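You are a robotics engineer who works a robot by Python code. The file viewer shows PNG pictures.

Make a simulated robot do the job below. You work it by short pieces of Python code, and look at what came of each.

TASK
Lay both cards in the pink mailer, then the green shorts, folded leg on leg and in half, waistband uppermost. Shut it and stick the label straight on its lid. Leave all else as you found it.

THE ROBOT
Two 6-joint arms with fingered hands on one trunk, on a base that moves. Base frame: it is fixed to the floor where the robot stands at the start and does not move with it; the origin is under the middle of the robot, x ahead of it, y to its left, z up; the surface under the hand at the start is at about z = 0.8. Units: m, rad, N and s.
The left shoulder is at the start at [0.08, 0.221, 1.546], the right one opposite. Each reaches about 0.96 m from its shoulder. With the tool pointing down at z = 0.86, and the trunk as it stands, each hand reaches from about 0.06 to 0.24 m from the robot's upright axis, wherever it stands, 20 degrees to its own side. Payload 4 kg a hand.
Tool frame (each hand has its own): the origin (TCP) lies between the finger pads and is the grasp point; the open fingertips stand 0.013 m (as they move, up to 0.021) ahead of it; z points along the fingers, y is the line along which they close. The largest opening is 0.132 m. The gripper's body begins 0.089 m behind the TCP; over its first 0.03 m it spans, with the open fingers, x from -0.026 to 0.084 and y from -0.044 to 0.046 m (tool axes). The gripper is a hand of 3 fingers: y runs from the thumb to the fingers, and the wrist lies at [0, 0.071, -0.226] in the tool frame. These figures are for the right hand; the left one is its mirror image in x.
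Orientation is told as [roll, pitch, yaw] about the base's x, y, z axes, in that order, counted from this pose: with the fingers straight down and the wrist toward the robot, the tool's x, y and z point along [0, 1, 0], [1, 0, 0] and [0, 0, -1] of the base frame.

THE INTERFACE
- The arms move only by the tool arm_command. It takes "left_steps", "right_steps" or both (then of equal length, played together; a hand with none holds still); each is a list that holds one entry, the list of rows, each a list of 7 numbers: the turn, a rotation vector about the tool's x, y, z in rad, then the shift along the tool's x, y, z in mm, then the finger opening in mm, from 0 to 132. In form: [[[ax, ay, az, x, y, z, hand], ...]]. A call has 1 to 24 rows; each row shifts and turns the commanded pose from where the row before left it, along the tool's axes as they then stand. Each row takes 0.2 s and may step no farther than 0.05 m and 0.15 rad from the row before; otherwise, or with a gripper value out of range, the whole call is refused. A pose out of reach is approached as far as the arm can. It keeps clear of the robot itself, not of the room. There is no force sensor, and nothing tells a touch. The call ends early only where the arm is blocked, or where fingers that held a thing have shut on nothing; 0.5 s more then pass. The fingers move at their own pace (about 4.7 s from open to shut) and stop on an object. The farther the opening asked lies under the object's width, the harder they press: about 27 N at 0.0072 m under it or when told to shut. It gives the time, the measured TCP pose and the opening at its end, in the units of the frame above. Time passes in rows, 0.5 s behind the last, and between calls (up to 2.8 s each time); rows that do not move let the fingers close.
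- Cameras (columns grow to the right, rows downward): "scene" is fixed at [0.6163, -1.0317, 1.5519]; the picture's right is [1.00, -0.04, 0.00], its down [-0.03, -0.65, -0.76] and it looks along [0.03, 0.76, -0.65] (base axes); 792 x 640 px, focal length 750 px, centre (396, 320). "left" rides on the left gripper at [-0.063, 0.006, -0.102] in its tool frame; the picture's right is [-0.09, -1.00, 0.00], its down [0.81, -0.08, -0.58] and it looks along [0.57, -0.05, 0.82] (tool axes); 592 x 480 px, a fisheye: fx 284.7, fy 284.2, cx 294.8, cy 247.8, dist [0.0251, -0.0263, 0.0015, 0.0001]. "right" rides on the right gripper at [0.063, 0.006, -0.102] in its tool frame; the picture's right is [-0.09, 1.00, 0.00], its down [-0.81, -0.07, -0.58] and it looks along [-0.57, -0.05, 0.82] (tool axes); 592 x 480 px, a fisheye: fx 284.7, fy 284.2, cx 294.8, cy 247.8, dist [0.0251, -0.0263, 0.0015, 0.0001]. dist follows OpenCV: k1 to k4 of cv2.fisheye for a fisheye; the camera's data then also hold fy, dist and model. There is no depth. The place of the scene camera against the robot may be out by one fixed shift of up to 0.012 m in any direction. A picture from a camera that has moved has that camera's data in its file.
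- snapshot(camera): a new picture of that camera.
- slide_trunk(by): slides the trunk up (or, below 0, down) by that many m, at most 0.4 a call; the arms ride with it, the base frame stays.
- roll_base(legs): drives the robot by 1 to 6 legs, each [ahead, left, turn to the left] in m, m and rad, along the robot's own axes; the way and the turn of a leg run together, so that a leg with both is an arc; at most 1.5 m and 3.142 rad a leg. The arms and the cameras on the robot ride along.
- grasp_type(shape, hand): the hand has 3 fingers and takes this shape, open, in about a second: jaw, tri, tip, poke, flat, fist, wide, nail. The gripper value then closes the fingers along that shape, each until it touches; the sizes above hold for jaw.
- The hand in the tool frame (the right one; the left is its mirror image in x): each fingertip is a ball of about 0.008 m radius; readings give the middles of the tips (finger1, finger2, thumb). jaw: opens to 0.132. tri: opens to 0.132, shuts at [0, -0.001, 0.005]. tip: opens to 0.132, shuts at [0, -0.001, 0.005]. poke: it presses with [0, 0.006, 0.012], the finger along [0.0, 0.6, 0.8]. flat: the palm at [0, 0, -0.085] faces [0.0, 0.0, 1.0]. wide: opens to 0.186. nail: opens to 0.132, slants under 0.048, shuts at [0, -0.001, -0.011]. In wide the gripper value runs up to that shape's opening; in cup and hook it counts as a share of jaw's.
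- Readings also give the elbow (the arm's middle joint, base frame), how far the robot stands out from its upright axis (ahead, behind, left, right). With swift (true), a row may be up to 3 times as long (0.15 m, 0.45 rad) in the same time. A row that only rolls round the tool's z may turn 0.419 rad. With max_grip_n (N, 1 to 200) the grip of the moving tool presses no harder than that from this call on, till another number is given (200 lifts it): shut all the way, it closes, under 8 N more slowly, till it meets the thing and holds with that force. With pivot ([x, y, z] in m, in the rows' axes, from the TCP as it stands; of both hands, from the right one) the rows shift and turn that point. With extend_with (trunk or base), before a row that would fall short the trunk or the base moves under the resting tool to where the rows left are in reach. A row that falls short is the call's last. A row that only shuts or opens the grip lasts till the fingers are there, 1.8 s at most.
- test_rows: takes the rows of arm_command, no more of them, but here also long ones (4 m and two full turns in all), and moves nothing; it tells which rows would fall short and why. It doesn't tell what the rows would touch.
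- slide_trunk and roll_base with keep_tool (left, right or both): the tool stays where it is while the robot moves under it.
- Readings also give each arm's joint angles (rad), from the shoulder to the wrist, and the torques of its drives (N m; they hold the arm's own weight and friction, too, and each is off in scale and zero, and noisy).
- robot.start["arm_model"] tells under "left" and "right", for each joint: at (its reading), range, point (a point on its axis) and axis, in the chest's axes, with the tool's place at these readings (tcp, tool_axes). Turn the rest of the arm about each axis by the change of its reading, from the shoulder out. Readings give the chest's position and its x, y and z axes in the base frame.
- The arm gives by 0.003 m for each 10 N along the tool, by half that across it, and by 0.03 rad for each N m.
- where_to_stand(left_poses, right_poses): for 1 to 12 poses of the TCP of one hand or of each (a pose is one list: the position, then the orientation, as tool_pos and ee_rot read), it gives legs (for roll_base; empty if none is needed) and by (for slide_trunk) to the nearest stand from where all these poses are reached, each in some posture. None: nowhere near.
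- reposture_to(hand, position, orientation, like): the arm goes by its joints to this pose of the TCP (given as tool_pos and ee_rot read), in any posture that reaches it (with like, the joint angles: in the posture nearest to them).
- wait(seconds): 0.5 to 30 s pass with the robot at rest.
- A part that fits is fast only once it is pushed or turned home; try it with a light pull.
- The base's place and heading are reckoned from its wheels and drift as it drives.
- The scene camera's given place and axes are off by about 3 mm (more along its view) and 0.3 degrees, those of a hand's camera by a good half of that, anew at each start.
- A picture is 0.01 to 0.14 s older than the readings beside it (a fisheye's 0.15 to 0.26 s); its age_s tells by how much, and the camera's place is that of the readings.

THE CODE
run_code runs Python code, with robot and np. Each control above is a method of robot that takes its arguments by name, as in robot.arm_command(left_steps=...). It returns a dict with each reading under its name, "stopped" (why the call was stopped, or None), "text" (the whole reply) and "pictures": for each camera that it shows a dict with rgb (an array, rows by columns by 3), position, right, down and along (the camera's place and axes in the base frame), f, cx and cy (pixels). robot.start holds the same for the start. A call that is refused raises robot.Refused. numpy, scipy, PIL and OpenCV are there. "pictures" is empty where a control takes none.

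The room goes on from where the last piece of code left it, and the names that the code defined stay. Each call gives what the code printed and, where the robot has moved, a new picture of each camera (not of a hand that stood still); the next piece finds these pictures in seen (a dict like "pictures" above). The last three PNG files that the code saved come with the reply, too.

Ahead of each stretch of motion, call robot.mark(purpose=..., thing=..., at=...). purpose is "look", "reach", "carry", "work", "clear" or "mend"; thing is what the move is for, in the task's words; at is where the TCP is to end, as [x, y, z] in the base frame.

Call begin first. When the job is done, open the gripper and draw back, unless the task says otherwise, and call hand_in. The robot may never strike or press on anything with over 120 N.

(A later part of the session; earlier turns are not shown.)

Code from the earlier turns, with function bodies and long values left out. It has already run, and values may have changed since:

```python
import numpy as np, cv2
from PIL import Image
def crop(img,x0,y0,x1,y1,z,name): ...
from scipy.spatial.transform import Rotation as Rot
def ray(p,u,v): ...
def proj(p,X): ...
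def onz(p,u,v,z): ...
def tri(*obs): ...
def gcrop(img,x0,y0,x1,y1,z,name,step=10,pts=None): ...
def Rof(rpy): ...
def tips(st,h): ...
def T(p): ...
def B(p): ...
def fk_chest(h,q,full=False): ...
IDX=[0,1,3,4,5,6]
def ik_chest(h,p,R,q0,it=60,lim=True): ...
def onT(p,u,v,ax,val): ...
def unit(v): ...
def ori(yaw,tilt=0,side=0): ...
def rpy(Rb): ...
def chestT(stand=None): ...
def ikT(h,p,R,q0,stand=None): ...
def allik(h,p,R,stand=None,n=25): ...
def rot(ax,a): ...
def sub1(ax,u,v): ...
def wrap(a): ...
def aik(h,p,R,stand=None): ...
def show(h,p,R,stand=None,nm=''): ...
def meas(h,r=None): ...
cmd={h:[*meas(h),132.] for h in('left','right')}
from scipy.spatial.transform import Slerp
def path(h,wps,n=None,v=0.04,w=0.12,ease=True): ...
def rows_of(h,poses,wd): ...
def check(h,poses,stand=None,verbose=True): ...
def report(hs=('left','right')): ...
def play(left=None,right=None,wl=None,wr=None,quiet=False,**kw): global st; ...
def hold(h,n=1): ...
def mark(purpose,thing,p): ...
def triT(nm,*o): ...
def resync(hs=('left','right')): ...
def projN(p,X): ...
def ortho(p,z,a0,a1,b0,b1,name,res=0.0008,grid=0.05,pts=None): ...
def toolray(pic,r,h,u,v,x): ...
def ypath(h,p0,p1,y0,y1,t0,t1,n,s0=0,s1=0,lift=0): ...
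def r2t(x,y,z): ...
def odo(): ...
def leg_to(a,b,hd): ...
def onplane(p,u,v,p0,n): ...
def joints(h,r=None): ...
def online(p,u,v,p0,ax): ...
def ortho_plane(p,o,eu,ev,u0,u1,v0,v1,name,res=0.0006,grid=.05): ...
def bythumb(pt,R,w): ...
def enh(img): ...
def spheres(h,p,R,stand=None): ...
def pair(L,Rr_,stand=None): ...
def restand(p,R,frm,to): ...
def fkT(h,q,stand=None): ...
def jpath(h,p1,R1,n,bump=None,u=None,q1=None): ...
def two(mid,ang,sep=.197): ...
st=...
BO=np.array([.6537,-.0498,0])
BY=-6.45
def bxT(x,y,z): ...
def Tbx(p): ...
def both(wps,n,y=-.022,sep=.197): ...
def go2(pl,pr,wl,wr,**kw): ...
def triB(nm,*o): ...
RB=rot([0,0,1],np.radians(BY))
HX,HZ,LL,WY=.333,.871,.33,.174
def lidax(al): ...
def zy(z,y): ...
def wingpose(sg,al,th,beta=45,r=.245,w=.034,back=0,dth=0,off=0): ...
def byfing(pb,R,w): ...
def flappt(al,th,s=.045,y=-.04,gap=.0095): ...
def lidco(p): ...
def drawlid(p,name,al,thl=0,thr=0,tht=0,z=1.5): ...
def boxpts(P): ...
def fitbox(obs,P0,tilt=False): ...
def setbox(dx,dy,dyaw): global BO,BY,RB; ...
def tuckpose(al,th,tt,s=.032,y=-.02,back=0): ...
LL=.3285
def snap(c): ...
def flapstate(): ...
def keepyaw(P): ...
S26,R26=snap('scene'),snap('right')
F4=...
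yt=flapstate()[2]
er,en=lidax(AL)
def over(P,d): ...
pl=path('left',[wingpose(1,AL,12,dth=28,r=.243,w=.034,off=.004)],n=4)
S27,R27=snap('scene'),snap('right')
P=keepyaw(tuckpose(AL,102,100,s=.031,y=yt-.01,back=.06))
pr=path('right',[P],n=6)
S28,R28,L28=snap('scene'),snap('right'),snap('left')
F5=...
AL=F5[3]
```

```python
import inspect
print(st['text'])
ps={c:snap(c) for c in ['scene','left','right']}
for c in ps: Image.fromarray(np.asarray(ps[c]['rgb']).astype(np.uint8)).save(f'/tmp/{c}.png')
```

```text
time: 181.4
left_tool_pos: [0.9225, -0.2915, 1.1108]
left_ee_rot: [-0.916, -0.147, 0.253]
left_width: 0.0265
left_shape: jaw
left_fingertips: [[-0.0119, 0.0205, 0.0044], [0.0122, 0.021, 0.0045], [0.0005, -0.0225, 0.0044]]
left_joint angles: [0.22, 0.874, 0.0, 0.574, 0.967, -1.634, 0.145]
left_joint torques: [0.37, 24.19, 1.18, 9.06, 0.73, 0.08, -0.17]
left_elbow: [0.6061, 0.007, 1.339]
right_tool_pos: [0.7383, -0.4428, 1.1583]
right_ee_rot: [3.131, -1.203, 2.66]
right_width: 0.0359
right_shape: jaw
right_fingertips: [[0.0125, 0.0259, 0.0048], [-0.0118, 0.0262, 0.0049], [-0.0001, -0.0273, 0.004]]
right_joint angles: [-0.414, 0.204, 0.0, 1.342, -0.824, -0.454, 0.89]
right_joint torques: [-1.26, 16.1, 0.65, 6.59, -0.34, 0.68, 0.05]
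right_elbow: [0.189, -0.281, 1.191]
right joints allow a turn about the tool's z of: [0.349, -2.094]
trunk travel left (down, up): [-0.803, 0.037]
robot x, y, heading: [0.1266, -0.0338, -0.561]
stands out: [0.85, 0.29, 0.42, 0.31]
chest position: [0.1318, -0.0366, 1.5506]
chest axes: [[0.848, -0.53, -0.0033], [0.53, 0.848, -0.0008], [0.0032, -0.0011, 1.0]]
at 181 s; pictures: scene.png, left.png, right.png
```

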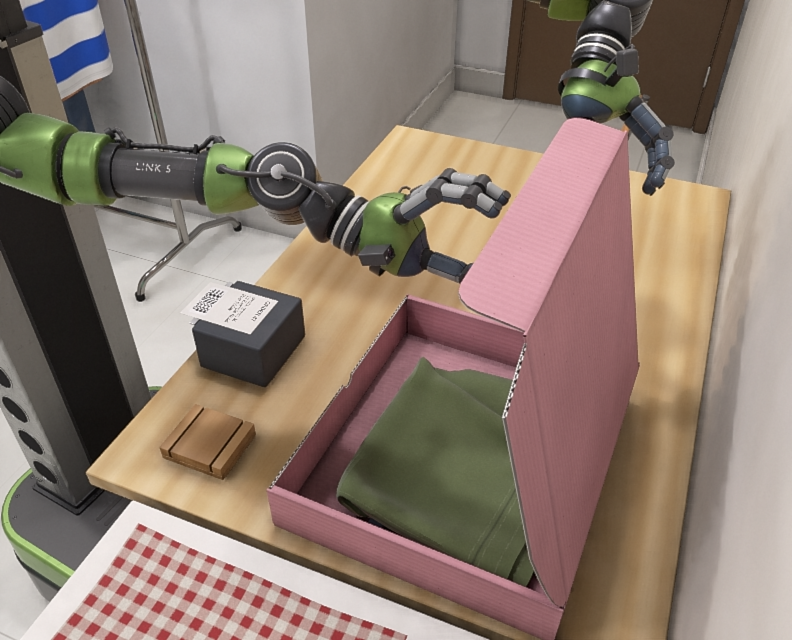

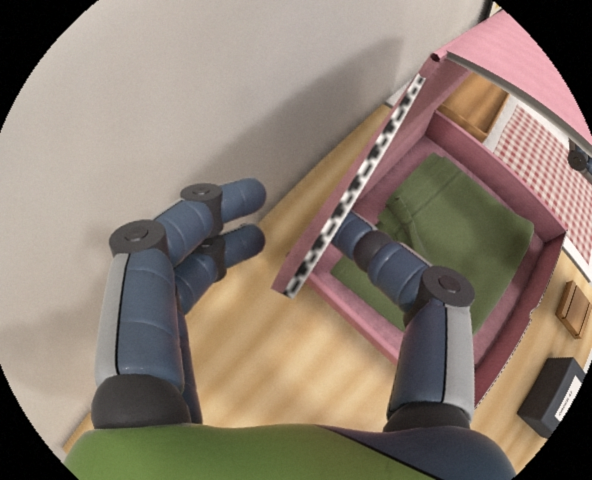

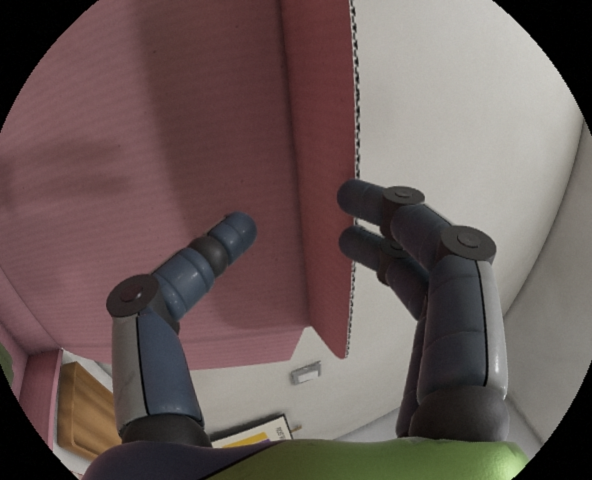

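```python
def rectd(X,o,u,v,lu,lv):
    d=X-o;a=np.clip(d@u,*lu);b=np.clip(d@v,*lv);return np.linalg.norm(d-a[:,None]*u-b[:,None]*v,axis=1)
SN=['ua1','ua2','elb','fa0','fa1','fa2','fa3','fa4','wr0','wr1','w6','palm','cam','back','kf','kt','tip']
def boxclear(h,p,R,al,tht=69,stand=None,skip=('tip',),thw=None):
    S,rad,mg,D,q=spheres(h,p,R,stand);X=np.array([Tbx(s) for s in S]);er,en=lidax(al);O=np.array([HX,0,HZ]);ey=np.array([0,1.,0]);ex=np.array([1.,0,0]);ez=np.array([0,0,1.])
    td=er*np.cos(np.radians(tht))+en*np.sin(np.radians(tht))
    Dd=dict(lid=rectd(X,O,er,ey,(0,LL),(-WY,WY)),tuck=rectd(X,O+er*LL,td,ey,(0,.058),(-.165,.165)),
       box=rectd(X,np.array([0,0,.869]),ex,ey,(0,HX),(-.188,.188)),blk=rectd(S,np.array([0,0,.867]),ex,ey,(.40,.547),(-.069,.049)),tab=S[:,2]-.8,wall=1.115-S[:,0])
    if thw is not None:
        for sg,th in zip((1,-1),thw):
            Dd['w%d'%sg]=rectd(X,O+ey*sg*WY,er,ey*sg*np.cos(np.radians(th))+en*np.sin(np.radians(th)),(.03,.315),(0,.058))
    keep=np.array([n not in skip for n in SN]);out={}
    for k,v in Dd.items():
        v=np.where(keep,v-rad,9);i=v.argmin();out[k]=(round(float(v[i]),3),SN[i])
    return out
a0,b0,h0=odo()
for z in(1.55,1.48,1.42,1.36):
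    S_=(a0,b0,h0,z);print('trunk',z)
    for al,th,dth in[(76,15,25),(66,15,25),(60,15,25),(60,0,15),(60,0,28),(60,35,37),(60,98,-25),(45,98,-25),(33,98,-25)]:
        s=''
        for h,sg in(('left',1),('right',-1)):
            P=wingpose(sg,al,th,dth=dth,r=.235);o,D,e,w=aik(h,*P,S_);s+=' %s D%.3f m%.2f q%s elbz%.2f'%(h[0],D,o[0][1],o[0][0][[4,5,6]].round(2),e[2])
        print((al,th,dth),s)
for al,th,dth in[(60,0,15),(60,35,37),(60,98,-25),(45,98,-25),(33,98,-25)]:
    for h,sg in(('left',1),('right',-1)):
        print(al,th,h,boxclear(h,*wingpose(sg,al,th,dth=dth,r=.235),al,stand=(a0,b0,h0,1.45)))
```

```text
trunk 1.55
(76, 15, 25)  l D0.709 m0.40 q[ 0.96 -1.61  0.07] elbz1.33 r D0.769 m0.18 q[ 0.9  -1.66 -0.16] elbz1.40
(66, 15, 25)  l D0.670 m0.41 q[ 0.98 -1.6   0.02] elbz1.26 r D0.731 m0.18 q[ 0.94 -1.56 -0.38] elbz1.38
(60, 15, 25)  l D0.655 m0.46 q[ 1.   -1.55 -0.07] elbz1.23 r D0.714 m0.43 q[ 0.97 -1.58 -0.4 ] elbz1.32
(60, 0, 15)  l D0.697 m0.25 q[ 0.73 -1.75 -0.38] elbz1.30 r D0.758 m0.18 q[ 0.65 -1.69 -0.67] elbz1.39
(60, 0, 28)  l D0.677 m0.34 q[ 0.88 -1.67 -0.21] elbz1.26 r D0.738 m0.18 q[ 0.82 -1.6  -0.58] elbz1.38
(60, 35, 37)  l D0.614 m0.96 q[ 1.23 -1.05  0.2 ] elbz1.19 r D0.662 m0.75 q[ 1.28 -1.26  0.02] elbz1.22
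(60, 98, -25)  l D0.609 m1.05 q[ 1.23 -0.96  0.22] elbz1.19 r D0.649 m0.81 q[ 1.28 -1.2   0.06] elbz1.21
(45, 98, -25)  l D0.646 m1.10 q[ 1.65 -0.88 -0.46] elbz1.18 r D0.680 m0.83 q[ 1.57 -1.17 -0.52] elbz1.20
(33, 98, -25)  l D0.704 m0.61 q[ 2.05 -1.04 -1.13] elbz1.19 r D0.735 m0.18 q[ 1.84 -1.32 -1.2 ] elbz1.24
trunk 1.48
(76, 15, 25)  l D0.682 m0.25 q[ 0.98 -1.75  0.28] elbz1.25 r D0.744 m0.18 q[ 0.91 -1.72 -0.09] elbz1.36
(66, 15, 25)  l D0.638 m0.29 q[ 1.   -1.71  0.2 ] elbz1.19 r D0.701 m0.25 q[ 0.96 -1.76 -0.1 ] elbz1.26
(60, 15, 25)  l D0.618 m0.34 q[ 1.   -1.66  0.1 ] elbz1.16 r D0.681 m0.26 q[ 0.99 -1.75 -0.15] elbz1.22
(60, 0, 15)  l D0.667 m0.09 q[ 0.78 -1.92 -0.22] elbz1.22 r D0.731 m0.18 q[ 0.66 -1.76 -0.62] elbz1.35
(60, 0, 28)  l D0.644 m0.20 q[ 0.91 -1.81 -0.04] elbz1.19 r D0.708 m0.21 q[ 0.84 -1.8  -0.37] elbz1.28
(60, 35, 37)  l D0.570 m0.88 q[ 1.13 -1.13  0.42] elbz1.12 r D0.621 m0.68 q[ 1.22 -1.33  0.24] elbz1.15
(60, 98, -25)  l D0.563 m0.97 q[ 1.1  -1.04  0.45] elbz1.12 r D0.606 m0.74 q[ 1.21 -1.27  0.28] elbz1.14
(45, 98, -25)  l D0.591 m1.12 q[ 1.46 -0.88 -0.16] elbz1.11 r D0.629 m0.82 q[ 1.47 -1.19 -0.24] elbz1.12
(33, 98, -25)  l D0.645 m1.01 q[ 1.85 -0.93 -0.78] elbz1.11 r D0.678 m0.77 q[ 1.71 -1.23 -0.76] elbz1.12
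trunk 1.42
(76, 15, 25)  l D0.664 m0.17 q[ 1.01 -1.84  0.42] elbz1.19 r D0.727 m0.18 q[ 0.92 -1.77 -0.03] elbz1.33
(66, 15, 25)  l D0.615 m0.21 q[ 1.02 -1.8   0.33] elbz1.13 r D0.680 m0.15 q[ 1.   -1.86  0.06] elbz1.20
(60, 15, 25)  l D0.592 m0.26 q[ 1.02 -1.75  0.24] elbz1.11 r D0.658 m0.17 q[ 1.02 -1.84 -0.  ] elbz1.16
(60, 0, 15)  l D0.647 m-0.02 q[ 0.82 -2.03 -0.1 ] elbz1.17 r D0.712 m0.06 q[ 0.7  -1.95 -0.46] elbz1.27
(60, 0, 28)  l D0.621 m0.11 q[ 0.95 -1.9   0.09] elbz1.14 r D0.687 m0.08 q[ 0.89 -1.93 -0.2 ] elbz1.21
(60, 35, 37)  l D0.536 m0.80 q[ 1.06 -1.2   0.58] elbz1.06 r D0.590 m0.61 q[ 1.19 -1.39  0.4 ] elbz1.09
(60, 98, -25)  l D0.528 m0.85 q[ 1.02 -1.12  0.62] elbz1.06 r D0.573 m0.68 q[ 1.17 -1.33  0.44] elbz1.08
(45, 98, -25)  l D0.547 m0.93 q[ 1.32 -0.92  0.07] elbz1.05 r D0.588 m0.79 q[ 1.39 -1.21 -0.04] elbz1.06
(33, 98, -25)  l D0.596 m1.12 q[ 1.7  -0.89 -0.53] elbz1.04 r D0.632 m0.80 q[ 1.63 -1.21 -0.53] elbz1.05
trunk 1.36
(76, 15, 25)  l D0.650 m0.10 q[ 1.05 -1.91  0.54] elbz1.15 r D0.715 m0.11 q[ 0.97 -1.89  0.16] elbz1.25
(66, 15, 25)  l D0.597 m0.14 q[ 1.05 -1.87  0.46] elbz1.08 r D0.664 m0.07 q[ 1.05 -1.94  0.2 ] elbz1.14
(60, 15, 25)  l D0.571 m0.18 q[ 1.05 -1.82  0.37] elbz1.06 r D0.639 m0.09 q[ 1.07 -1.92  0.14] elbz1.11
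(60, 0, 15)  l D0.632 m-0.11 q[ 0.88 -2.12  0.02] elbz1.12 r D0.699 m-0.08 q[ 0.76 -2.08 -0.33] elbz1.20
(60, 0, 28)  l D0.603 m0.03 q[ 0.99 -1.98  0.22] elbz1.09 r D0.671 m-0.02 q[ 0.94 -2.02 -0.07] elbz1.15
(60, 35, 37)  l D0.507 m0.72 q[ 1.01 -1.29  0.73] elbz1.01 r D0.564 m0.55 q[ 1.16 -1.45  0.55] elbz1.04
(60, 98, -25)  l D0.498 m0.73 q[ 0.96 -1.21  0.77] elbz1.00 r D0.546 m0.61 q[ 1.14 -1.4   0.59] elbz1.02
(45, 98, -25)  l D0.506 m0.77 q[ 1.2  -0.97  0.27] elbz0.99 r D0.550 m0.76 q[ 1.33 -1.25  0.14] elbz1.00
(33, 98, -25)  l D0.550 m0.94 q[ 1.55 -0.88 -0.29] elbz0.98 r D0.589 m0.80 q[ 1.56 -1.2  -0.33] elbz0.99
60 0 left {'lid': (0.05, 'cam'), 'tuck': (0.057, 'cam'), 'box': (0.203, 'kt'), 'blk': (0.32, 'elb'), 'tab': (0.266, 'kt'), 'wall': (0.183, 'kf')}
60 0 right {'lid': (0.05, 'cam'), 'tuck': (0.057, 'cam'), 'box': (0.203, 'kt'), 'blk': (0.414, 'kt'), 'tab': (0.266, 'kt'), 'wall': (0.205, 'kf')}
60 35 left {'lid': (0.048, 'kt'), 'tuck': (0.032, 'cam'), 'box': (0.178, 'back'), 'blk': (0.225, 'elb'), 'tab': (0.222, 'elb'), 'wall': (0.243, 'kf')}
60 35 right {'lid': (0.048, 'kt'), 'tuck': (0.032, 'cam'), 'box': (0.178, 'back'), 'blk': (0.255, 'elb'), 'tab': (0.241, 'back'), 'wall': (0.265, 'kf')}
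60 98 left {'lid': (0.047, 'cam'), 'tuck': (0.001, 'cam'), 'box': (0.165, 'back'), 'blk': (0.217, 'fa0'), 'tab': (0.217, 'elb'), 'wall': (0.258, 'kf')}
60 98 right {'lid': (0.047, 'cam'), 'tuck': (0.001, 'cam'), 'box': (0.165, 'back'), 'blk': (0.24, 'elb'), 'tab': (0.233, 'fa0'), 'wall': (0.276, 'kf')}
45 98 left {'lid': (0.047, 'cam'), 'tuck': (0.001, 'cam'), 'box': (0.087, 'back'), 'blk': (0.178, 'w6'), 'tab': (0.155, 'back'), 'wall': (0.305, 'kf')}
45 98 right {'lid': (0.047, 'cam'), 'tuck': (0.001, 'cam'), 'box': (0.087, 'back'), 'blk': (0.224, 'fa0'), 'tab': (0.155, 'back'), 'wall': (0.324, 'kf')}
33 98 left {'lid': (0.047, 'cam'), 'tuck': (0.001, 'cam'), 'box': (0.021, 'back'), 'blk': (0.118, 'w6'), 'tab': (0.073, 'wr0'), 'wall': (0.331, 'kf')}
33 98 right {'lid': (0.047, 'cam'), 'tuck': (0.001, 'cam'), 'box': (0.021, 'back'), 'blk': (0.201, 'palm'), 'tab': (0.072, 'wr1'), 'wall': (0.35, 'kf')}
at 181 s; pictures: none, as the robot has not moved
```

```python
S_=(a0,b0,h0,1.47)
for r_ in(.235,.255,.27):
  print('r',r_)
  for al,th,dth in[(76,15,25),(59,0,22),(59,35,35),(59,70,0),(59,98,-28),(33,98,-28)]:
    s=''
    for h,sg in(('left',1),('right',-1)):
        P=wingpose(sg,al,th,dth=dth,r=r_);o,D,e,w=aik(h,*P,S_);s+=' %s D%.3f m%.2f j6 %.2f'%(h[0],D,o[0][1],o[0][0][5])
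    c=boxclear('right',*P,al,stand=S_)
    print((al,th,dth),s,{k:c[k] for k in('lid','tuck','box','tab')})
show('right',*cmd['right'][:2],S_,'now');show('left',*cmd['left'][:2],S_,'now')
for bk in(.05,.065):
  for dth in(22,30,40):
    P=wingpose(-1,59,0,dth=dth,r=.265,back=bk);show('right',*P,S_,'stby %s %s'%(bk,dth));print(Tbx(P[0]).round(3))
```

```text
r 0.235
(76, 15, 25)  l D0.679 m0.24 j6 -1.77 r D0.741 m0.18 j6 -1.73 {'lid': (0.05, 'cam'), 'tuck': (0.05, 'cam'), 'box': (0.234, 'kt'), 'tab': (0.302, 'kt')}
(59, 0, 22)  l D0.647 m0.13 j6 -1.88 r D0.711 m0.18 j6 -1.83 {'lid': (0.05, 'cam'), 'tuck': (0.056, 'cam'), 'box': (0.197, 'kt'), 'tab': (0.262, 'kt')}
(59, 35, 35)  l D0.566 m0.84 j6 -1.16 r D0.618 m0.64 j6 -1.37 {'lid': (0.049, 'kt'), 'tuck': (0.032, 'cam'), 'box': (0.176, 'back'), 'tab': (0.237, 'back')}
(59, 70, 0)  l D0.560 m0.88 j6 -1.13 r D0.609 m0.66 j6 -1.35 {'lid': (0.05, 'cam'), 'tuck': (0.016, 'cam'), 'box': (0.165, 'back'), 'tab': (0.23, 'back')}
(59, 98, -28)  l D0.559 m0.91 j6 -1.10 r D0.604 m0.69 j6 -1.32 {'lid': (0.046, 'kf'), 'tuck': (0.002, 'cam'), 'box': (0.162, 'back'), 'tab': (0.229, 'back')}
(33, 98, -28)  l D0.634 m1.06 j6 -0.94 r D0.670 m0.76 j6 -1.25 {'lid': (0.046, 'kf'), 'tuck': (0.002, 'cam'), 'box': (0.025, 'back'), 'tab': (0.078, 'wr1')}
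r 0.255
(76, 15, 25)  l D0.668 m0.20 j6 -1.81 r D0.731 m0.18 j6 -1.74 {'lid': (0.053, 'kt'), 'tuck': (0.053, 'kt'), 'box': (0.254, 'kt'), 'tab': (0.321, 'kt')}
(59, 0, 22)  l D0.631 m0.08 j6 -1.92 r D0.696 m0.09 j6 -1.92 {'lid': (0.054, 'kt'), 'tuck': (0.062, 'kt'), 'box': (0.214, 'kt'), 'tab': (0.279, 'kt')}
(59, 35, 35)  l D0.547 m0.82 j6 -1.19 r D0.600 m0.61 j6 -1.40 {'lid': (0.049, 'kt'), 'tuck': (0.039, 'palm'), 'box': (0.192, 'back'), 'tab': (0.254, 'back')}
(59, 70, 0)  l D0.542 m0.85 j6 -1.16 r D0.591 m0.63 j6 -1.38 {'lid': (0.056, 'kf'), 'tuck': (0.026, 'cam'), 'box': (0.182, 'back'), 'tab': (0.247, 'back')}
(59, 98, -28)  l D0.541 m0.88 j6 -1.12 r D0.586 m0.66 j6 -1.35 {'lid': (0.046, 'kf'), 'tuck': (0.016, 'cam'), 'box': (0.179, 'back'), 'tab': (0.247, 'back')}
(33, 98, -28)  l D0.616 m1.07 j6 -0.94 r D0.652 m0.75 j6 -1.26 {'lid': (0.046, 'kf'), 'tuck': (0.016, 'cam'), 'box': (0.037, 'back'), 'tab': (0.088, 'wr1')}
r 0.27
(76, 15, 25)  l D0.660 m0.17 j6 -1.83 r D0.724 m0.18 j6 -1.75 {'lid': (0.053, 'kt'), 'tuck': (0.043, 'kt'), 'box': (0.268, 'kt'), 'tab': (0.336, 'kt')}
(59, 0, 22)  l D0.619 m0.05 j6 -1.96 r D0.685 m0.03 j6 -1.97 {'lid': (0.054, 'kt'), 'tuck': (0.055, 'kt'), 'box': (0.226, 'kt'), 'tab': (0.292, 'kt')}
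(59, 35, 35)  l D0.534 m0.80 j6 -1.21 r D0.588 m0.59 j6 -1.42 {'lid': (0.049, 'kt'), 'tuck': (0.026, 'kt'), 'box': (0.205, 'back'), 'tab': (0.259, 'fa0')}
(59, 70, 0)  l D0.528 m0.83 j6 -1.18 r D0.578 m0.61 j6 -1.40 {'lid': (0.056, 'kf'), 'tuck': (0.028, 'kt'), 'box': (0.195, 'back'), 'tab': (0.252, 'fa0')}
(59, 98, -28)  l D0.527 m0.85 j6 -1.14 r D0.573 m0.64 j6 -1.37 {'lid': (0.046, 'kf'), 'tuck': (0.027, 'palm'), 'box': (0.192, 'back'), 'tab': (0.25, 'fa0')}
(33, 98, -28)  l D0.602 m1.07 j6 -0.93 r D0.638 m0.74 j6 -1.27 {'lid': (0.046, 'kf'), 'tuck': (0.027, 'palm'), 'box': (0.048, 'back'), 'tab': (0.096, 'wr1')}
now r q [-0.41  0.2   1.57 -0.57 -0.63  0.6 ] m 0.99 D 0.561 elb [ 0.29 -0.17  1.11] wr [ 0.62 -0.08  1.14]
now l q [ 0.22  0.83  0.89  0.99 -1.78  0.37] m 0.22 D 0.680 elb [0.54 0.26 1.25] wr [0.88 0.29 1.26]
stby 0.05 22 r q [ 0.35  0.78  0.99  0.84 -2.08 -0.28] m -0.08 D 0.668 elb [ 0.44 -0.34  1.23] wr [ 0.75 -0.5   1.26]
[ 0.164 -0.244  1.124]
stby 0.05 30 r q [ 0.36  0.69  1.11  0.95 -2.03 -0.14] m -0.02 D 0.650 elb [ 0.42 -0.33  1.21] wr [ 0.72 -0.49  1.25]
[ 0.16  -0.242  1.121]
stby 0.05 40 r q [ 0.37  0.58  1.25  1.05 -1.93  0.01] m 0.08 D 0.627 elb [ 0.39 -0.32  1.18] wr [ 0.69 -0.48  1.23]
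[ 0.155 -0.238  1.119]
stby 0.065 22 r q [ 0.37  0.77  1.03  0.85 -2.12 -0.27] m -0.11 D 0.662 elb [ 0.44 -0.34  1.23] wr [ 0.74 -0.51  1.27]
[ 0.155 -0.254  1.131]
stby 0.065 30 r q [ 0.38  0.68  1.15  0.96 -2.06 -0.13] m -0.06 D 0.643 elb [ 0.42 -0.34  1.2 ] wr [ 0.71 -0.5   1.26]
[ 0.15  -0.251  1.128]
stby 0.065 40 r q [ 0.39  0.57  1.29  1.06 -1.96  0.03] m 0.04 D 0.619 elb [ 0.39 -0.32  1.17] wr [ 0.68 -0.49  1.24]
[ 0.144 -0.246  1.124]
at 181 s; pictures: none, as the robot has not moved
```

```python
for z in(1.55,1.52,1.50):
  S_=(a0,b0,h0,z);print('z',z)
  for al,th,dth,bk,r_ in[(58,0,35,.055,.26),(58,0,28,0,.26),(58,0,20,0,.26),(58,35,35,0,.26),(58,98,-28,0,.26),(33,98,-28,0,.26),(33,98,-28,0.06,.26)]:
    s=''
    for h,sg in(('left',1),('right',-1)):
        P=wingpose(sg,al,th,dth=dth,r=r_,back=bk);o,D,e,w=aik(h,*P,S_);s+=' %s D%.3f m%.2f j6 %.2f'%(h[0],D,o[0][1],o[0][0][5])
    print((al,th,dth,bk),s)
```

```text
z 1.55
(58, 0, 35, 0.055)  l D0.600 m0.24 j6 -1.77 r D0.670 m0.16 j6 -1.85
(58, 0, 28, 0)  l D0.649 m0.29 j6 -1.72 r D0.711 m0.29 j6 -1.71
(58, 0, 20, 0)  l D0.660 m0.21 j6 -1.80 r D0.723 m0.18 j6 -1.65
(58, 35, 35, 0)  l D0.593 m0.92 j6 -1.09 r D0.642 m0.69 j6 -1.32
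(58, 98, -28, 0)  l D0.588 m0.99 j6 -1.02 r D0.630 m0.74 j6 -1.27
(33, 98, -28, 0)  l D0.679 m0.87 j6 -1.01 r D0.711 m0.51 j6 -1.30
(33, 98, -28, 0.06)  l D0.661 m0.96 j6 -1.05 r D0.694 m0.64 j6 -1.37
z 1.52
(58, 0, 35, 0.055)  l D0.585 m0.19 j6 -1.82 r D0.656 m0.11 j6 -1.90
(58, 0, 28, 0)  l D0.634 m0.23 j6 -1.78 r D0.698 m0.21 j6 -1.80
(58, 0, 20, 0)  l D0.646 m0.15 j6 -1.86 r D0.710 m0.19 j6 -1.81
(58, 35, 35, 0)  l D0.573 m0.88 j6 -1.12 r D0.624 m0.66 j6 -1.35
(58, 98, -28, 0)  l D0.568 m0.96 j6 -1.05 r D0.611 m0.71 j6 -1.30
(33, 98, -28, 0)  l D0.653 m1.03 j6 -0.97 r D0.687 m0.73 j6 -1.28
(33, 98, -28, 0.06)  l D0.634 m0.99 j6 -1.02 r D0.669 m0.65 j6 -1.36
z 1.5
(58, 0, 35, 0.055)  l D0.575 m0.16 j6 -1.85 r D0.648 m0.07 j6 -1.93
(58, 0, 28, 0)  l D0.625 m0.20 j6 -1.81 r D0.689 m0.16 j6 -1.85
(58, 0, 20, 0)  l D0.638 m0.11 j6 -1.89 r D0.702 m0.13 j6 -1.87
(58, 35, 35, 0)  l D0.560 m0.86 j6 -1.15 r D0.612 m0.64 j6 -1.37
(58, 98, -28, 0)  l D0.555 m0.93 j6 -1.08 r D0.599 m0.69 j6 -1.32
(33, 98, -28, 0)  l D0.636 m1.05 j6 -0.95 r D0.671 m0.74 j6 -1.27
(33, 98, -28, 0.06)  l D0.617 m1.00 j6 -1.01 r D0.652 m0.65 j6 -1.35
at 181 s; pictures: none, as the robot has not moved
```

```python
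S_=(a0,b0,h0,1.51);RW_=.26
def eas(n):
    sp=np.ones(n);sp[[0,-1]]=.35;sp[[1,-2]]=.75;return np.cumsum(sp)/sp.sum()
def planA(stand):
    Pst=wingpose(-1,58,0,dth=36,r=RW_,back=.055)
    q0=aik('right',*cmd['right'][:2],stand)[0][0][0];q1=aik('right',*Pst,stand)[0][0][0];print(q0[IDX].round(2),q1[IDX].round(2))
    mid=bxT(.115,-.20,1.14)
    pr=path('right',[(mid,Slerp([0,1],Rot.from_matrix([cmd['right'][1],Pst[1]]))(.65).as_matrix()),Pst],v=.035,w=.125)
    return pr
pr=planA(S_);print(len(pr));check('right',pr,S_)
n=len(pr)
for i,(p,R) in enumerate(pr):
    o,D,e,w=aik('right',p,R,S_);c=boxclear('right',p,R,76,stand=S_,skip=(),thw=(15,0));c2=boxclear('right',p,R,58,stand=S_,skip=(),thw=(15,0))
    print(i,Tbx(p).round(3),o[0][0][IDX].round(2),[c[k] for k in('lid','tuck','w-1')],[c2[k] for k in('lid','tuck','w-1')])
```

```text
[-0.41  0.2   1.46 -0.68 -0.54  0.72] [ 0.38  0.6   1.11  0.98 -1.91 -0.17]
14
right n 14 min margin 0.10 maxD 0.650 min elbow z 1.14 max dq 0.29 j6 range -1.91 -0.55 end [ 0.38  0.6   1.11  0.98 -1.91 -0.17]
0 [ 0.17  -0.018  1.158] [-0.39  0.16  1.52 -0.54 -0.55  0.6 ] [(0.069, 'tip'), (0.027, 'tip'), (0.159, 'tip')] [(-0.006, 'tip'), (-0.006, 'tip'), (0.137, 'tip')]
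1 [ 0.158 -0.043  1.157] [-0.32  0.11  1.63 -0.27 -0.61  0.38] [(0.081, 'tip'), (0.035, 'tip'), (0.146, 'tip')] [(-0.012, 'tip'), (-0.012, 'tip'), (0.113, 'tip')]
2 [ 0.145 -0.073  1.156] [-0.23  0.06  1.74  0.01 -0.73  0.16] [(0.094, 'tip'), (0.046, 'tip'), (0.132, 'tip')] [(-0.004, 'tip'), (-0.011, 'tip'), (0.085, 'tip')]
3 [ 0.134 -0.101  1.154] [-0.13  0.04  1.81  0.23 -0.87  0.01] [(0.105, 'tip'), (0.055, 'tip'), (0.125, 'tip')] [(0.005, 'tip'), (-0.011, 'tip'), (0.061, 'tip')]
4 [ 0.126 -0.126  1.152] [-0.02  0.04  1.85  0.4  -1.02 -0.08] [(0.113, 'tip'), (0.063, 'tip'), (0.121, 'tip')] [(0.013, 'tip'), (-0.011, 'tip'), (0.044, 'tip')]
5 [ 0.12  -0.149  1.149] [ 0.07  0.07  1.85  0.52 -1.18 -0.14] [(0.119, 'tip'), (0.069, 'tip'), (0.121, 'tip')] [(0.019, 'tip'), (-0.013, 'tip'), (0.033, 'tip')]
6 [ 0.117 -0.17   1.146] [ 0.15  0.11  1.83  0.63 -1.33 -0.16] [(0.123, 'tip'), (0.074, 'tip'), (0.123, 'tip')] [(0.022, 'tip'), (-0.013, 'tip'), (0.03, 'tip')]
7 [ 0.115 -0.188  1.143] [ 0.22  0.16  1.79  0.71 -1.47 -0.17] [(0.126, 'tip'), (0.08, 'tip'), (0.126, 'tip')] [(0.026, 'tip'), (0.003, 'tip'), (0.031, 'tip')]
8 [ 0.115 -0.202  1.139] [ 0.28  0.22  1.72  0.79 -1.6  -0.16] [(0.129, 'tip'), (0.086, 'tip'), (0.126, 'tip')] [(0.033, 'tip'), (0.017, 'tip'), (0.031, 'tip')]
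9 [ 0.119 -0.215  1.135] [ 0.32  0.29  1.63  0.85 -1.71 -0.15] [(0.13, 'tip'), (0.091, 'tip'), (0.124, 'tip')] [(0.039, 'tip'), (0.031, 'tip'), (0.027, 'tip')]
10 [ 0.126 -0.226  1.129] [ 0.35  0.38  1.5   0.9  -1.79 -0.14] [(0.128, 'tip'), (0.095, 'tip'), (0.118, 'tip')] [(0.045, 'tip'), (0.043, 'tip'), (0.021, 'tip')]
11 [ 0.137 -0.235  1.122] [ 0.37  0.47  1.34  0.95 -1.86 -0.15] [(0.123, 'tip'), (0.098, 'tip'), (0.109, 'tip')] [(0.05, 'tip'), (0.054, 'tip'), (0.013, 'tip')]
12 [ 0.147 -0.24   1.117] [ 0.38  0.55  1.19  0.97 -1.9  -0.16] [(0.118, 'tip'), (0.1, 'tip'), (0.102, 'tip')] [(0.052, 'tip'), (0.061, 'tip'), (0.009, 'tip')]
13 [ 0.152 -0.242  1.114] [ 0.38  0.6   1.11  0.98 -1.91 -0.17] [(0.116, 'tip'), (0.102, 'tip'), (0.098, 'tip')] [(0.053, 'tip'), (0.064, 'tip'), (0.007, 'tip')]
at 181 s; pictures: none, as the robot has not moved
```

```python
Pst=wingpose(-1,58,0,dth=36,r=RW_,back=.055)
mark('reach','right side flap of the mailer lid',Pst[0])
st=robot.slide_trunk(by=-.04,keep_tool='both');report();resync()
pr=planA(None)
L0=wingpose(1,76,15,dth=25,r=RW_)
pl=path('left',[L0],n=5)+[L0]+[wingpose(1,76-18*u,15,dth=25,r=RW_) for u in eas(10)]
pr=pr+[pr[-1]]*(len(pl)-len(pr))
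als=[76]*6+list(76-18*eas(10))
print([min(v[0] for v in boxclear('right',*P,al,skip=(),thw=(15,0)).values()) for P,al in zip(pr,als)])
wl=[16,8,3]+[0]*(len(pl)-3)
ok=go2(pl,pr,wl,[36]*len(pr),max_grip_n=15)
AL=58
```

```text
left p [0.9586 0.1255 1.1112] err [ 0.8 -0.  -0.5] roterr [ 0.002 -0.005 -0.001] w 0.0268 q [ 0.22  0.83  0.77  0.98 -1.72  0.27] tq [0.37, 23.83, 1.17, 8.6, 0.78, 0.27, -0.24]
right p [ 0.8558 -0.0893  1.1587] err [0.5 0.5 1. ] roterr [ 0.002 -0.001  0.004] w 0.0359 q [-0.41  0.19  1.47 -0.67 -0.54  0.72] tq [-0.15, 14.91, 0.8, 7.12, -0.28, 0.79, 0.12]
t 182.8 stopped None chest [0.135 0.023 1.511]
[-0.41  0.2   1.46 -0.67 -0.54  0.72] [ 0.38  0.6   1.1   0.98 -1.91 -0.18]
[0.026, 0.034, 0.045, 0.055, 0.063, 0.069, 0.069, 0.066, 0.061, 0.057, 0.057, 0.05, 0.033, 0.019, 0.011, 0.007]
left n 16 min margin 0.26 maxD 0.695 min elbow z 1.18 max dq 0.08 j6 range -1.75 -1.64 end [ 0.25  0.39  1.35  1.01 -1.64  0.06]
right n 16 min margin 0.10 maxD 0.651 min elbow z 1.14 max dq 0.28 j6 range -1.91 -0.56 end [ 0.38  0.6   1.1   0.98 -1.91 -0.18]
clear 0.177
left p [0.8715 0.1248 1.0902] err [-1.1 -1.2  1.6] roterr [ 0.002 -0.001  0.007] w 0.0039 q [ 0.25  0.39  1.37  1.   -1.65  0.06] tq [0.52, 15.91, 1.13, 7.22, 0.02, 0.34, 0.14]
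right p [ 0.8204 -0.3252  1.1137] err [ 0.  -1.2 -0.6] roterr [-0.002 -0.003  0.002] w 0.0359 q [ 0.38  0.59  1.12  0.98 -1.91 -0.16] tq [-1.41, 20.63, 0.7, 6.04, 0.92, 0.0, -0.06]
t 187.0 stopped None chest [0.133 0.021 1.511]
at 187 s; pictures: scene, right, left
```

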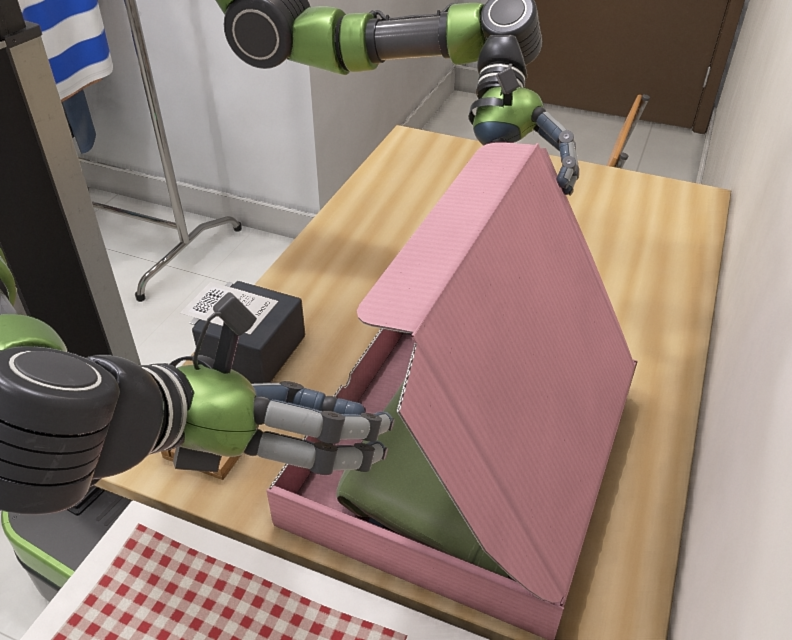

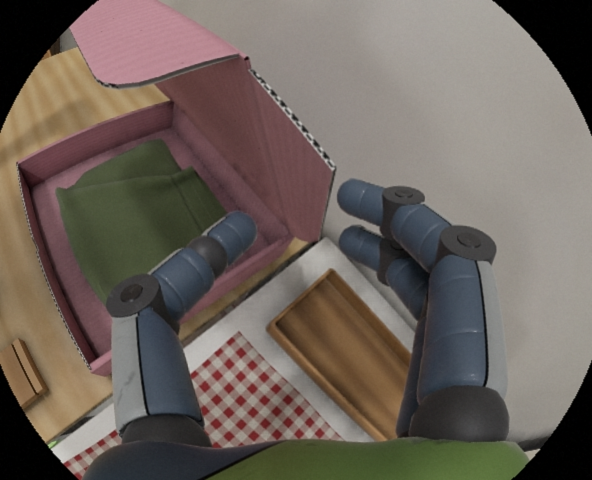

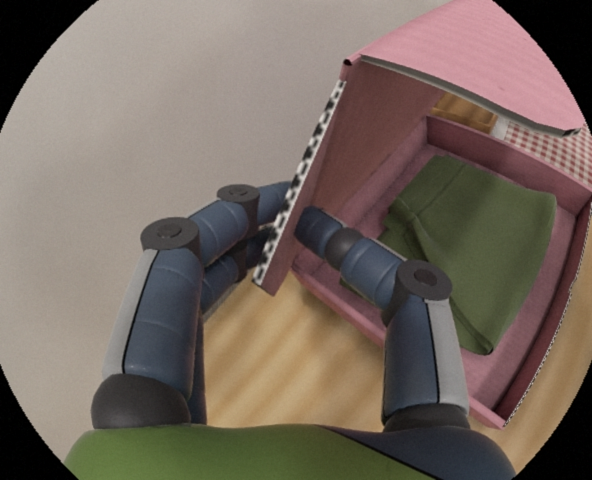

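```python
drawlid(seen['scene'],'/tmp/a.png',58,15,0,69,2);drawlid(seen['right'],'/tmp/b.png',58,15,0,69,2);drawlid(seen['left'],'/tmp/c.png',58,15,0,69,2)
```

```text
at 187 s; pictures: a.png, b.png, c.png
```

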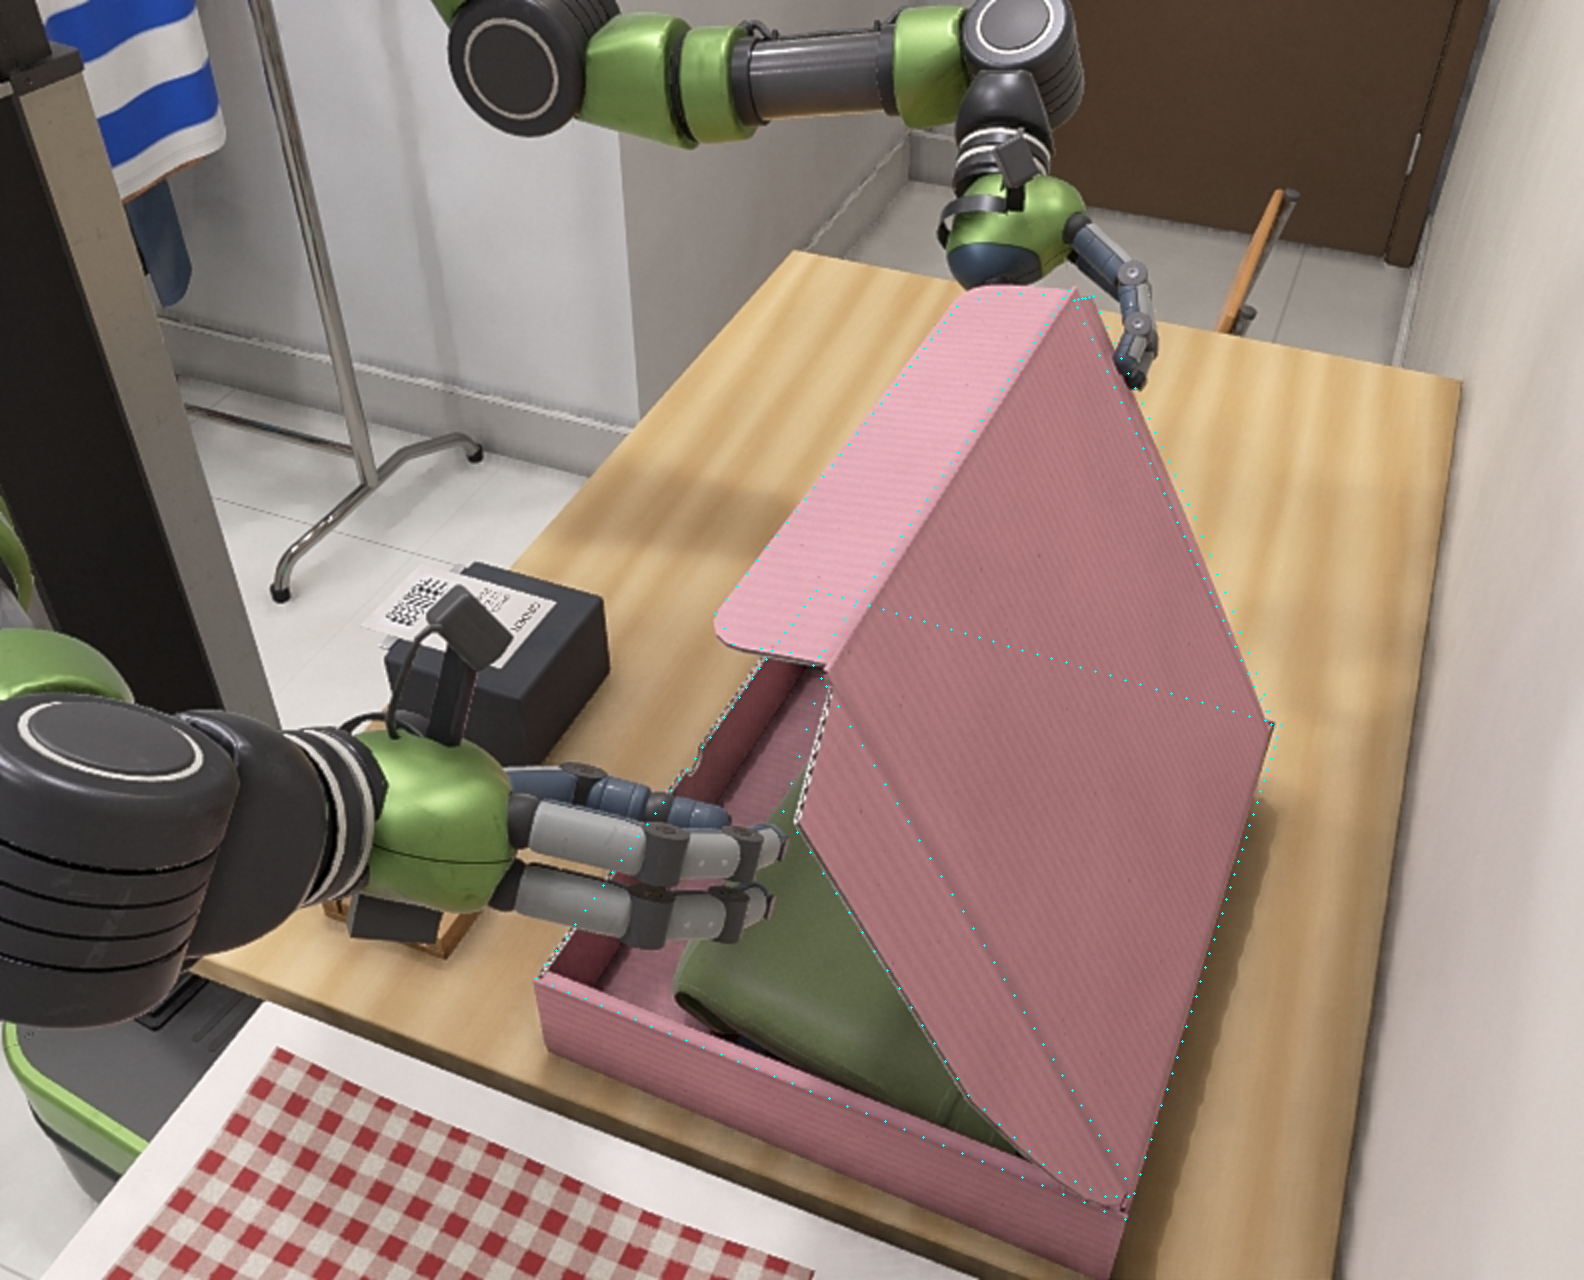

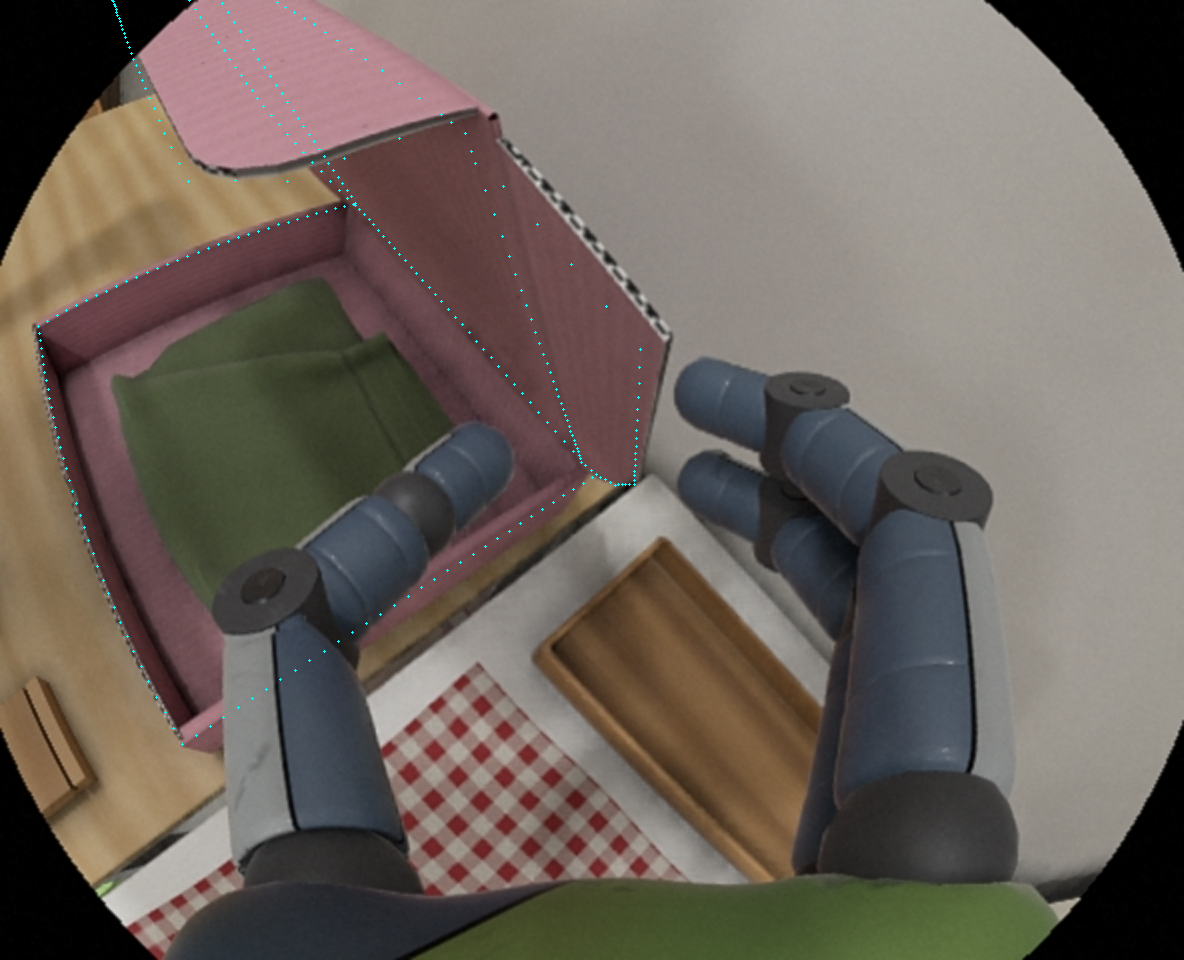

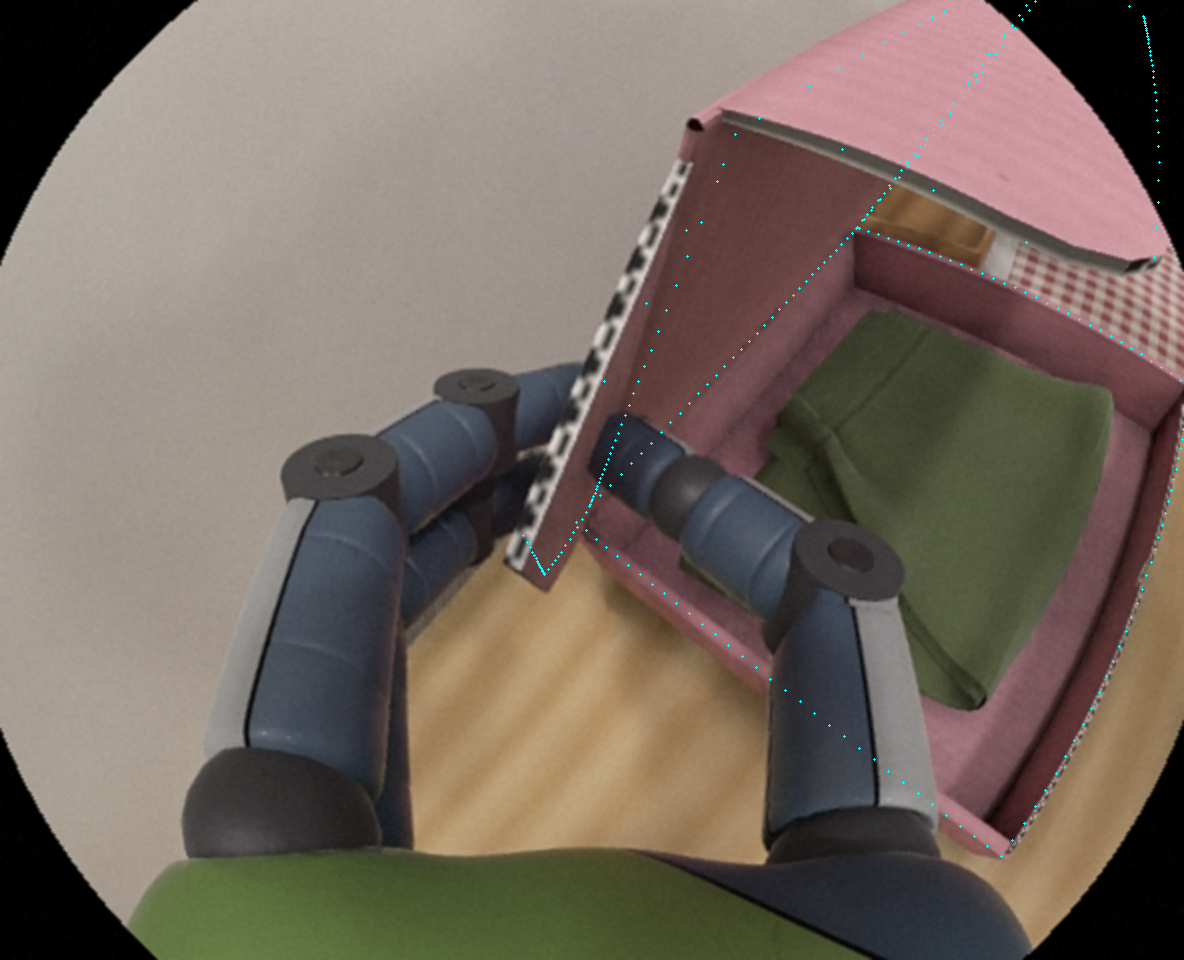

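```python
S0,Lc,Rc_=seen['scene'],seen['left'],seen['right']
h2=lambda x:x/2-.5
obs=[(S0,'CR',826,668),(S0,'CL',1075,290),(S0,'WR',797,822),(S0,'FR',535,980),(S0,'BR',1128,1215),(S0,'BL',1274,722),(S0,'FRb',548,1052),
(Rc_,'CR',493,119),(Rc_,'WR',668,337),(Rc_,'FL',35,326),(Rc_,'FR',184,745),(Lc,'CL',695,126),(Lc,'WL',514,563),(Lc,'FL',1007,857)]
obs=[(p,k,h2(u),h2(v)) for p,k,u,v in obs]
P=fitbox(obs,[0,0,0,58,15,0,69])
def tri2(*o):
    A=np.zeros((3,3));b=np.zeros(3)
    for pic,u,v in o:
        c,d=ray(pic,u,v);M=np.eye(3)-np.outer(d,d);A+=M;b+=M@c
    return T(np.linalg.solve(A,b))
er,en=lidax(58)
for nm,o in [('CR',[(S0,h2(826),h2(668)),(Rc_,h2(493),h2(119))]),('WR',[(S0,h2(797),h2(822)),(Rc_,h2(668),h2(337))]),('CL',[(S0,h2(1075),h2(290)),(Lc,h2(695),h2(126))])]:
    x=Tbx(tri2(*o));d=x-[HX,0,HZ];print(nm,x.round(4),'r %.4f en %.4f'%(d@er,d@en))
```

```text
fit dx,dy,dyaw,al,thl,thr,tht [-0.0014 -0.001   0.5513 59.0712 18.1176  0.0747 69.    ] res mm [1.8 2.  3.5 0.6 0.5 2.1 0.8 1.3 2.1 2.4 0.3 3.  4.3 0.7]
CR [ 0.165  -0.1754  1.1528] r 0.3280 en -0.0069
WR [ 0.1802 -0.2341  1.1285] r 0.2993 en -0.0068
CL [0.1627 0.1757 1.1507] r 0.3274 en -0.0038
at 187 s; pictures: none, as the robot has not moved
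```

```python
setbox(-.0014,-.001,.55);WY=.175;AL=59.1
PL=wingpose(1,AL,17,dth=23,r=RW_);eL=cmd['left'][0]-PL[0];print('left offset',(RB.T@eL*1000).round(1))
P1=wingpose(-1,AL,0,dth=28,r=RW_,off=.004);P2=wingpose(-1,AL,0,dth=28,r=RW_)
pr=path('right',[P1],n=5)
pr+=[(P1[0]+(P2[0]-P1[0])*u,P2[1]) for u in(.2,.5,.8,1,1,1)]
wr=[36,36,36,34,30,22,14,6,0,0,0]
pl=hold('left',len(pr))
U=eas(9)
for u in U:
    al=AL+(60-AL)*u
    tr=28+(70-28)*u;tl=40+(70-40)*u;fr=max(0,tr-35);fl=max(17,tl-35)
    pr.append(wingpose(-1,al,fr,dth=tr-fr,r=RW_));p,R=wingpose(1,al,fl,dth=tl-fl,r=RW_);pl.append((p+eL*(1-u),R))
wr+=[0]*9
mark('work','side flaps of the mailer lid',pr[-1][0])
ok=go2(pl,pr,[0]*len(pl),wr,max_grip_n=15);AL=60
drawlid(snap('scene'),'/tmp/a.png',60,35,35,69,2)
```

```text
left offset [ 0.2 -1.5 -2.2]
left n 20 min margin 0.37 maxD 0.610 min elbow z 1.15 max dq 0.08 j6 range -1.64 -1.15 end [ 0.16  0.18  1.55  1.13 -1.15  0.39]
right n 20 min margin 0.11 maxD 0.704 min elbow z 1.18 max dq 0.13 j6 range -1.9 -1.38 end [ 0.26  0.37  1.27  1.22 -1.38  0.2 ]
clear 0.327
left p [0.8661 0.1208 1.0883] err [-0.4 -0.7  0.5] roterr [ 0.005 -0.004  0.01 ] w 0.0031 q [ 0.16  0.17  1.56  1.13 -1.16  0.38] tq [-0.05, 11.75, 1.05, 8.61, 0.67, 0.32, 0.1]
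right p [ 0.8526 -0.2861  1.0865] err [ 0.1  0.3 -1.3] roterr [ 0.003 -0.002 -0.011] w 0.0039 q [ 0.26  0.36  1.29  1.21 -1.39  0.2 ] tq [-2.25, 18.11, 0.59, 7.21, 1.59, 0.23, -0.05]
t 193.0 stopped None chest [0.134 0.021 1.511]
at 193 s; pictures: scene, right, left, a.png
```

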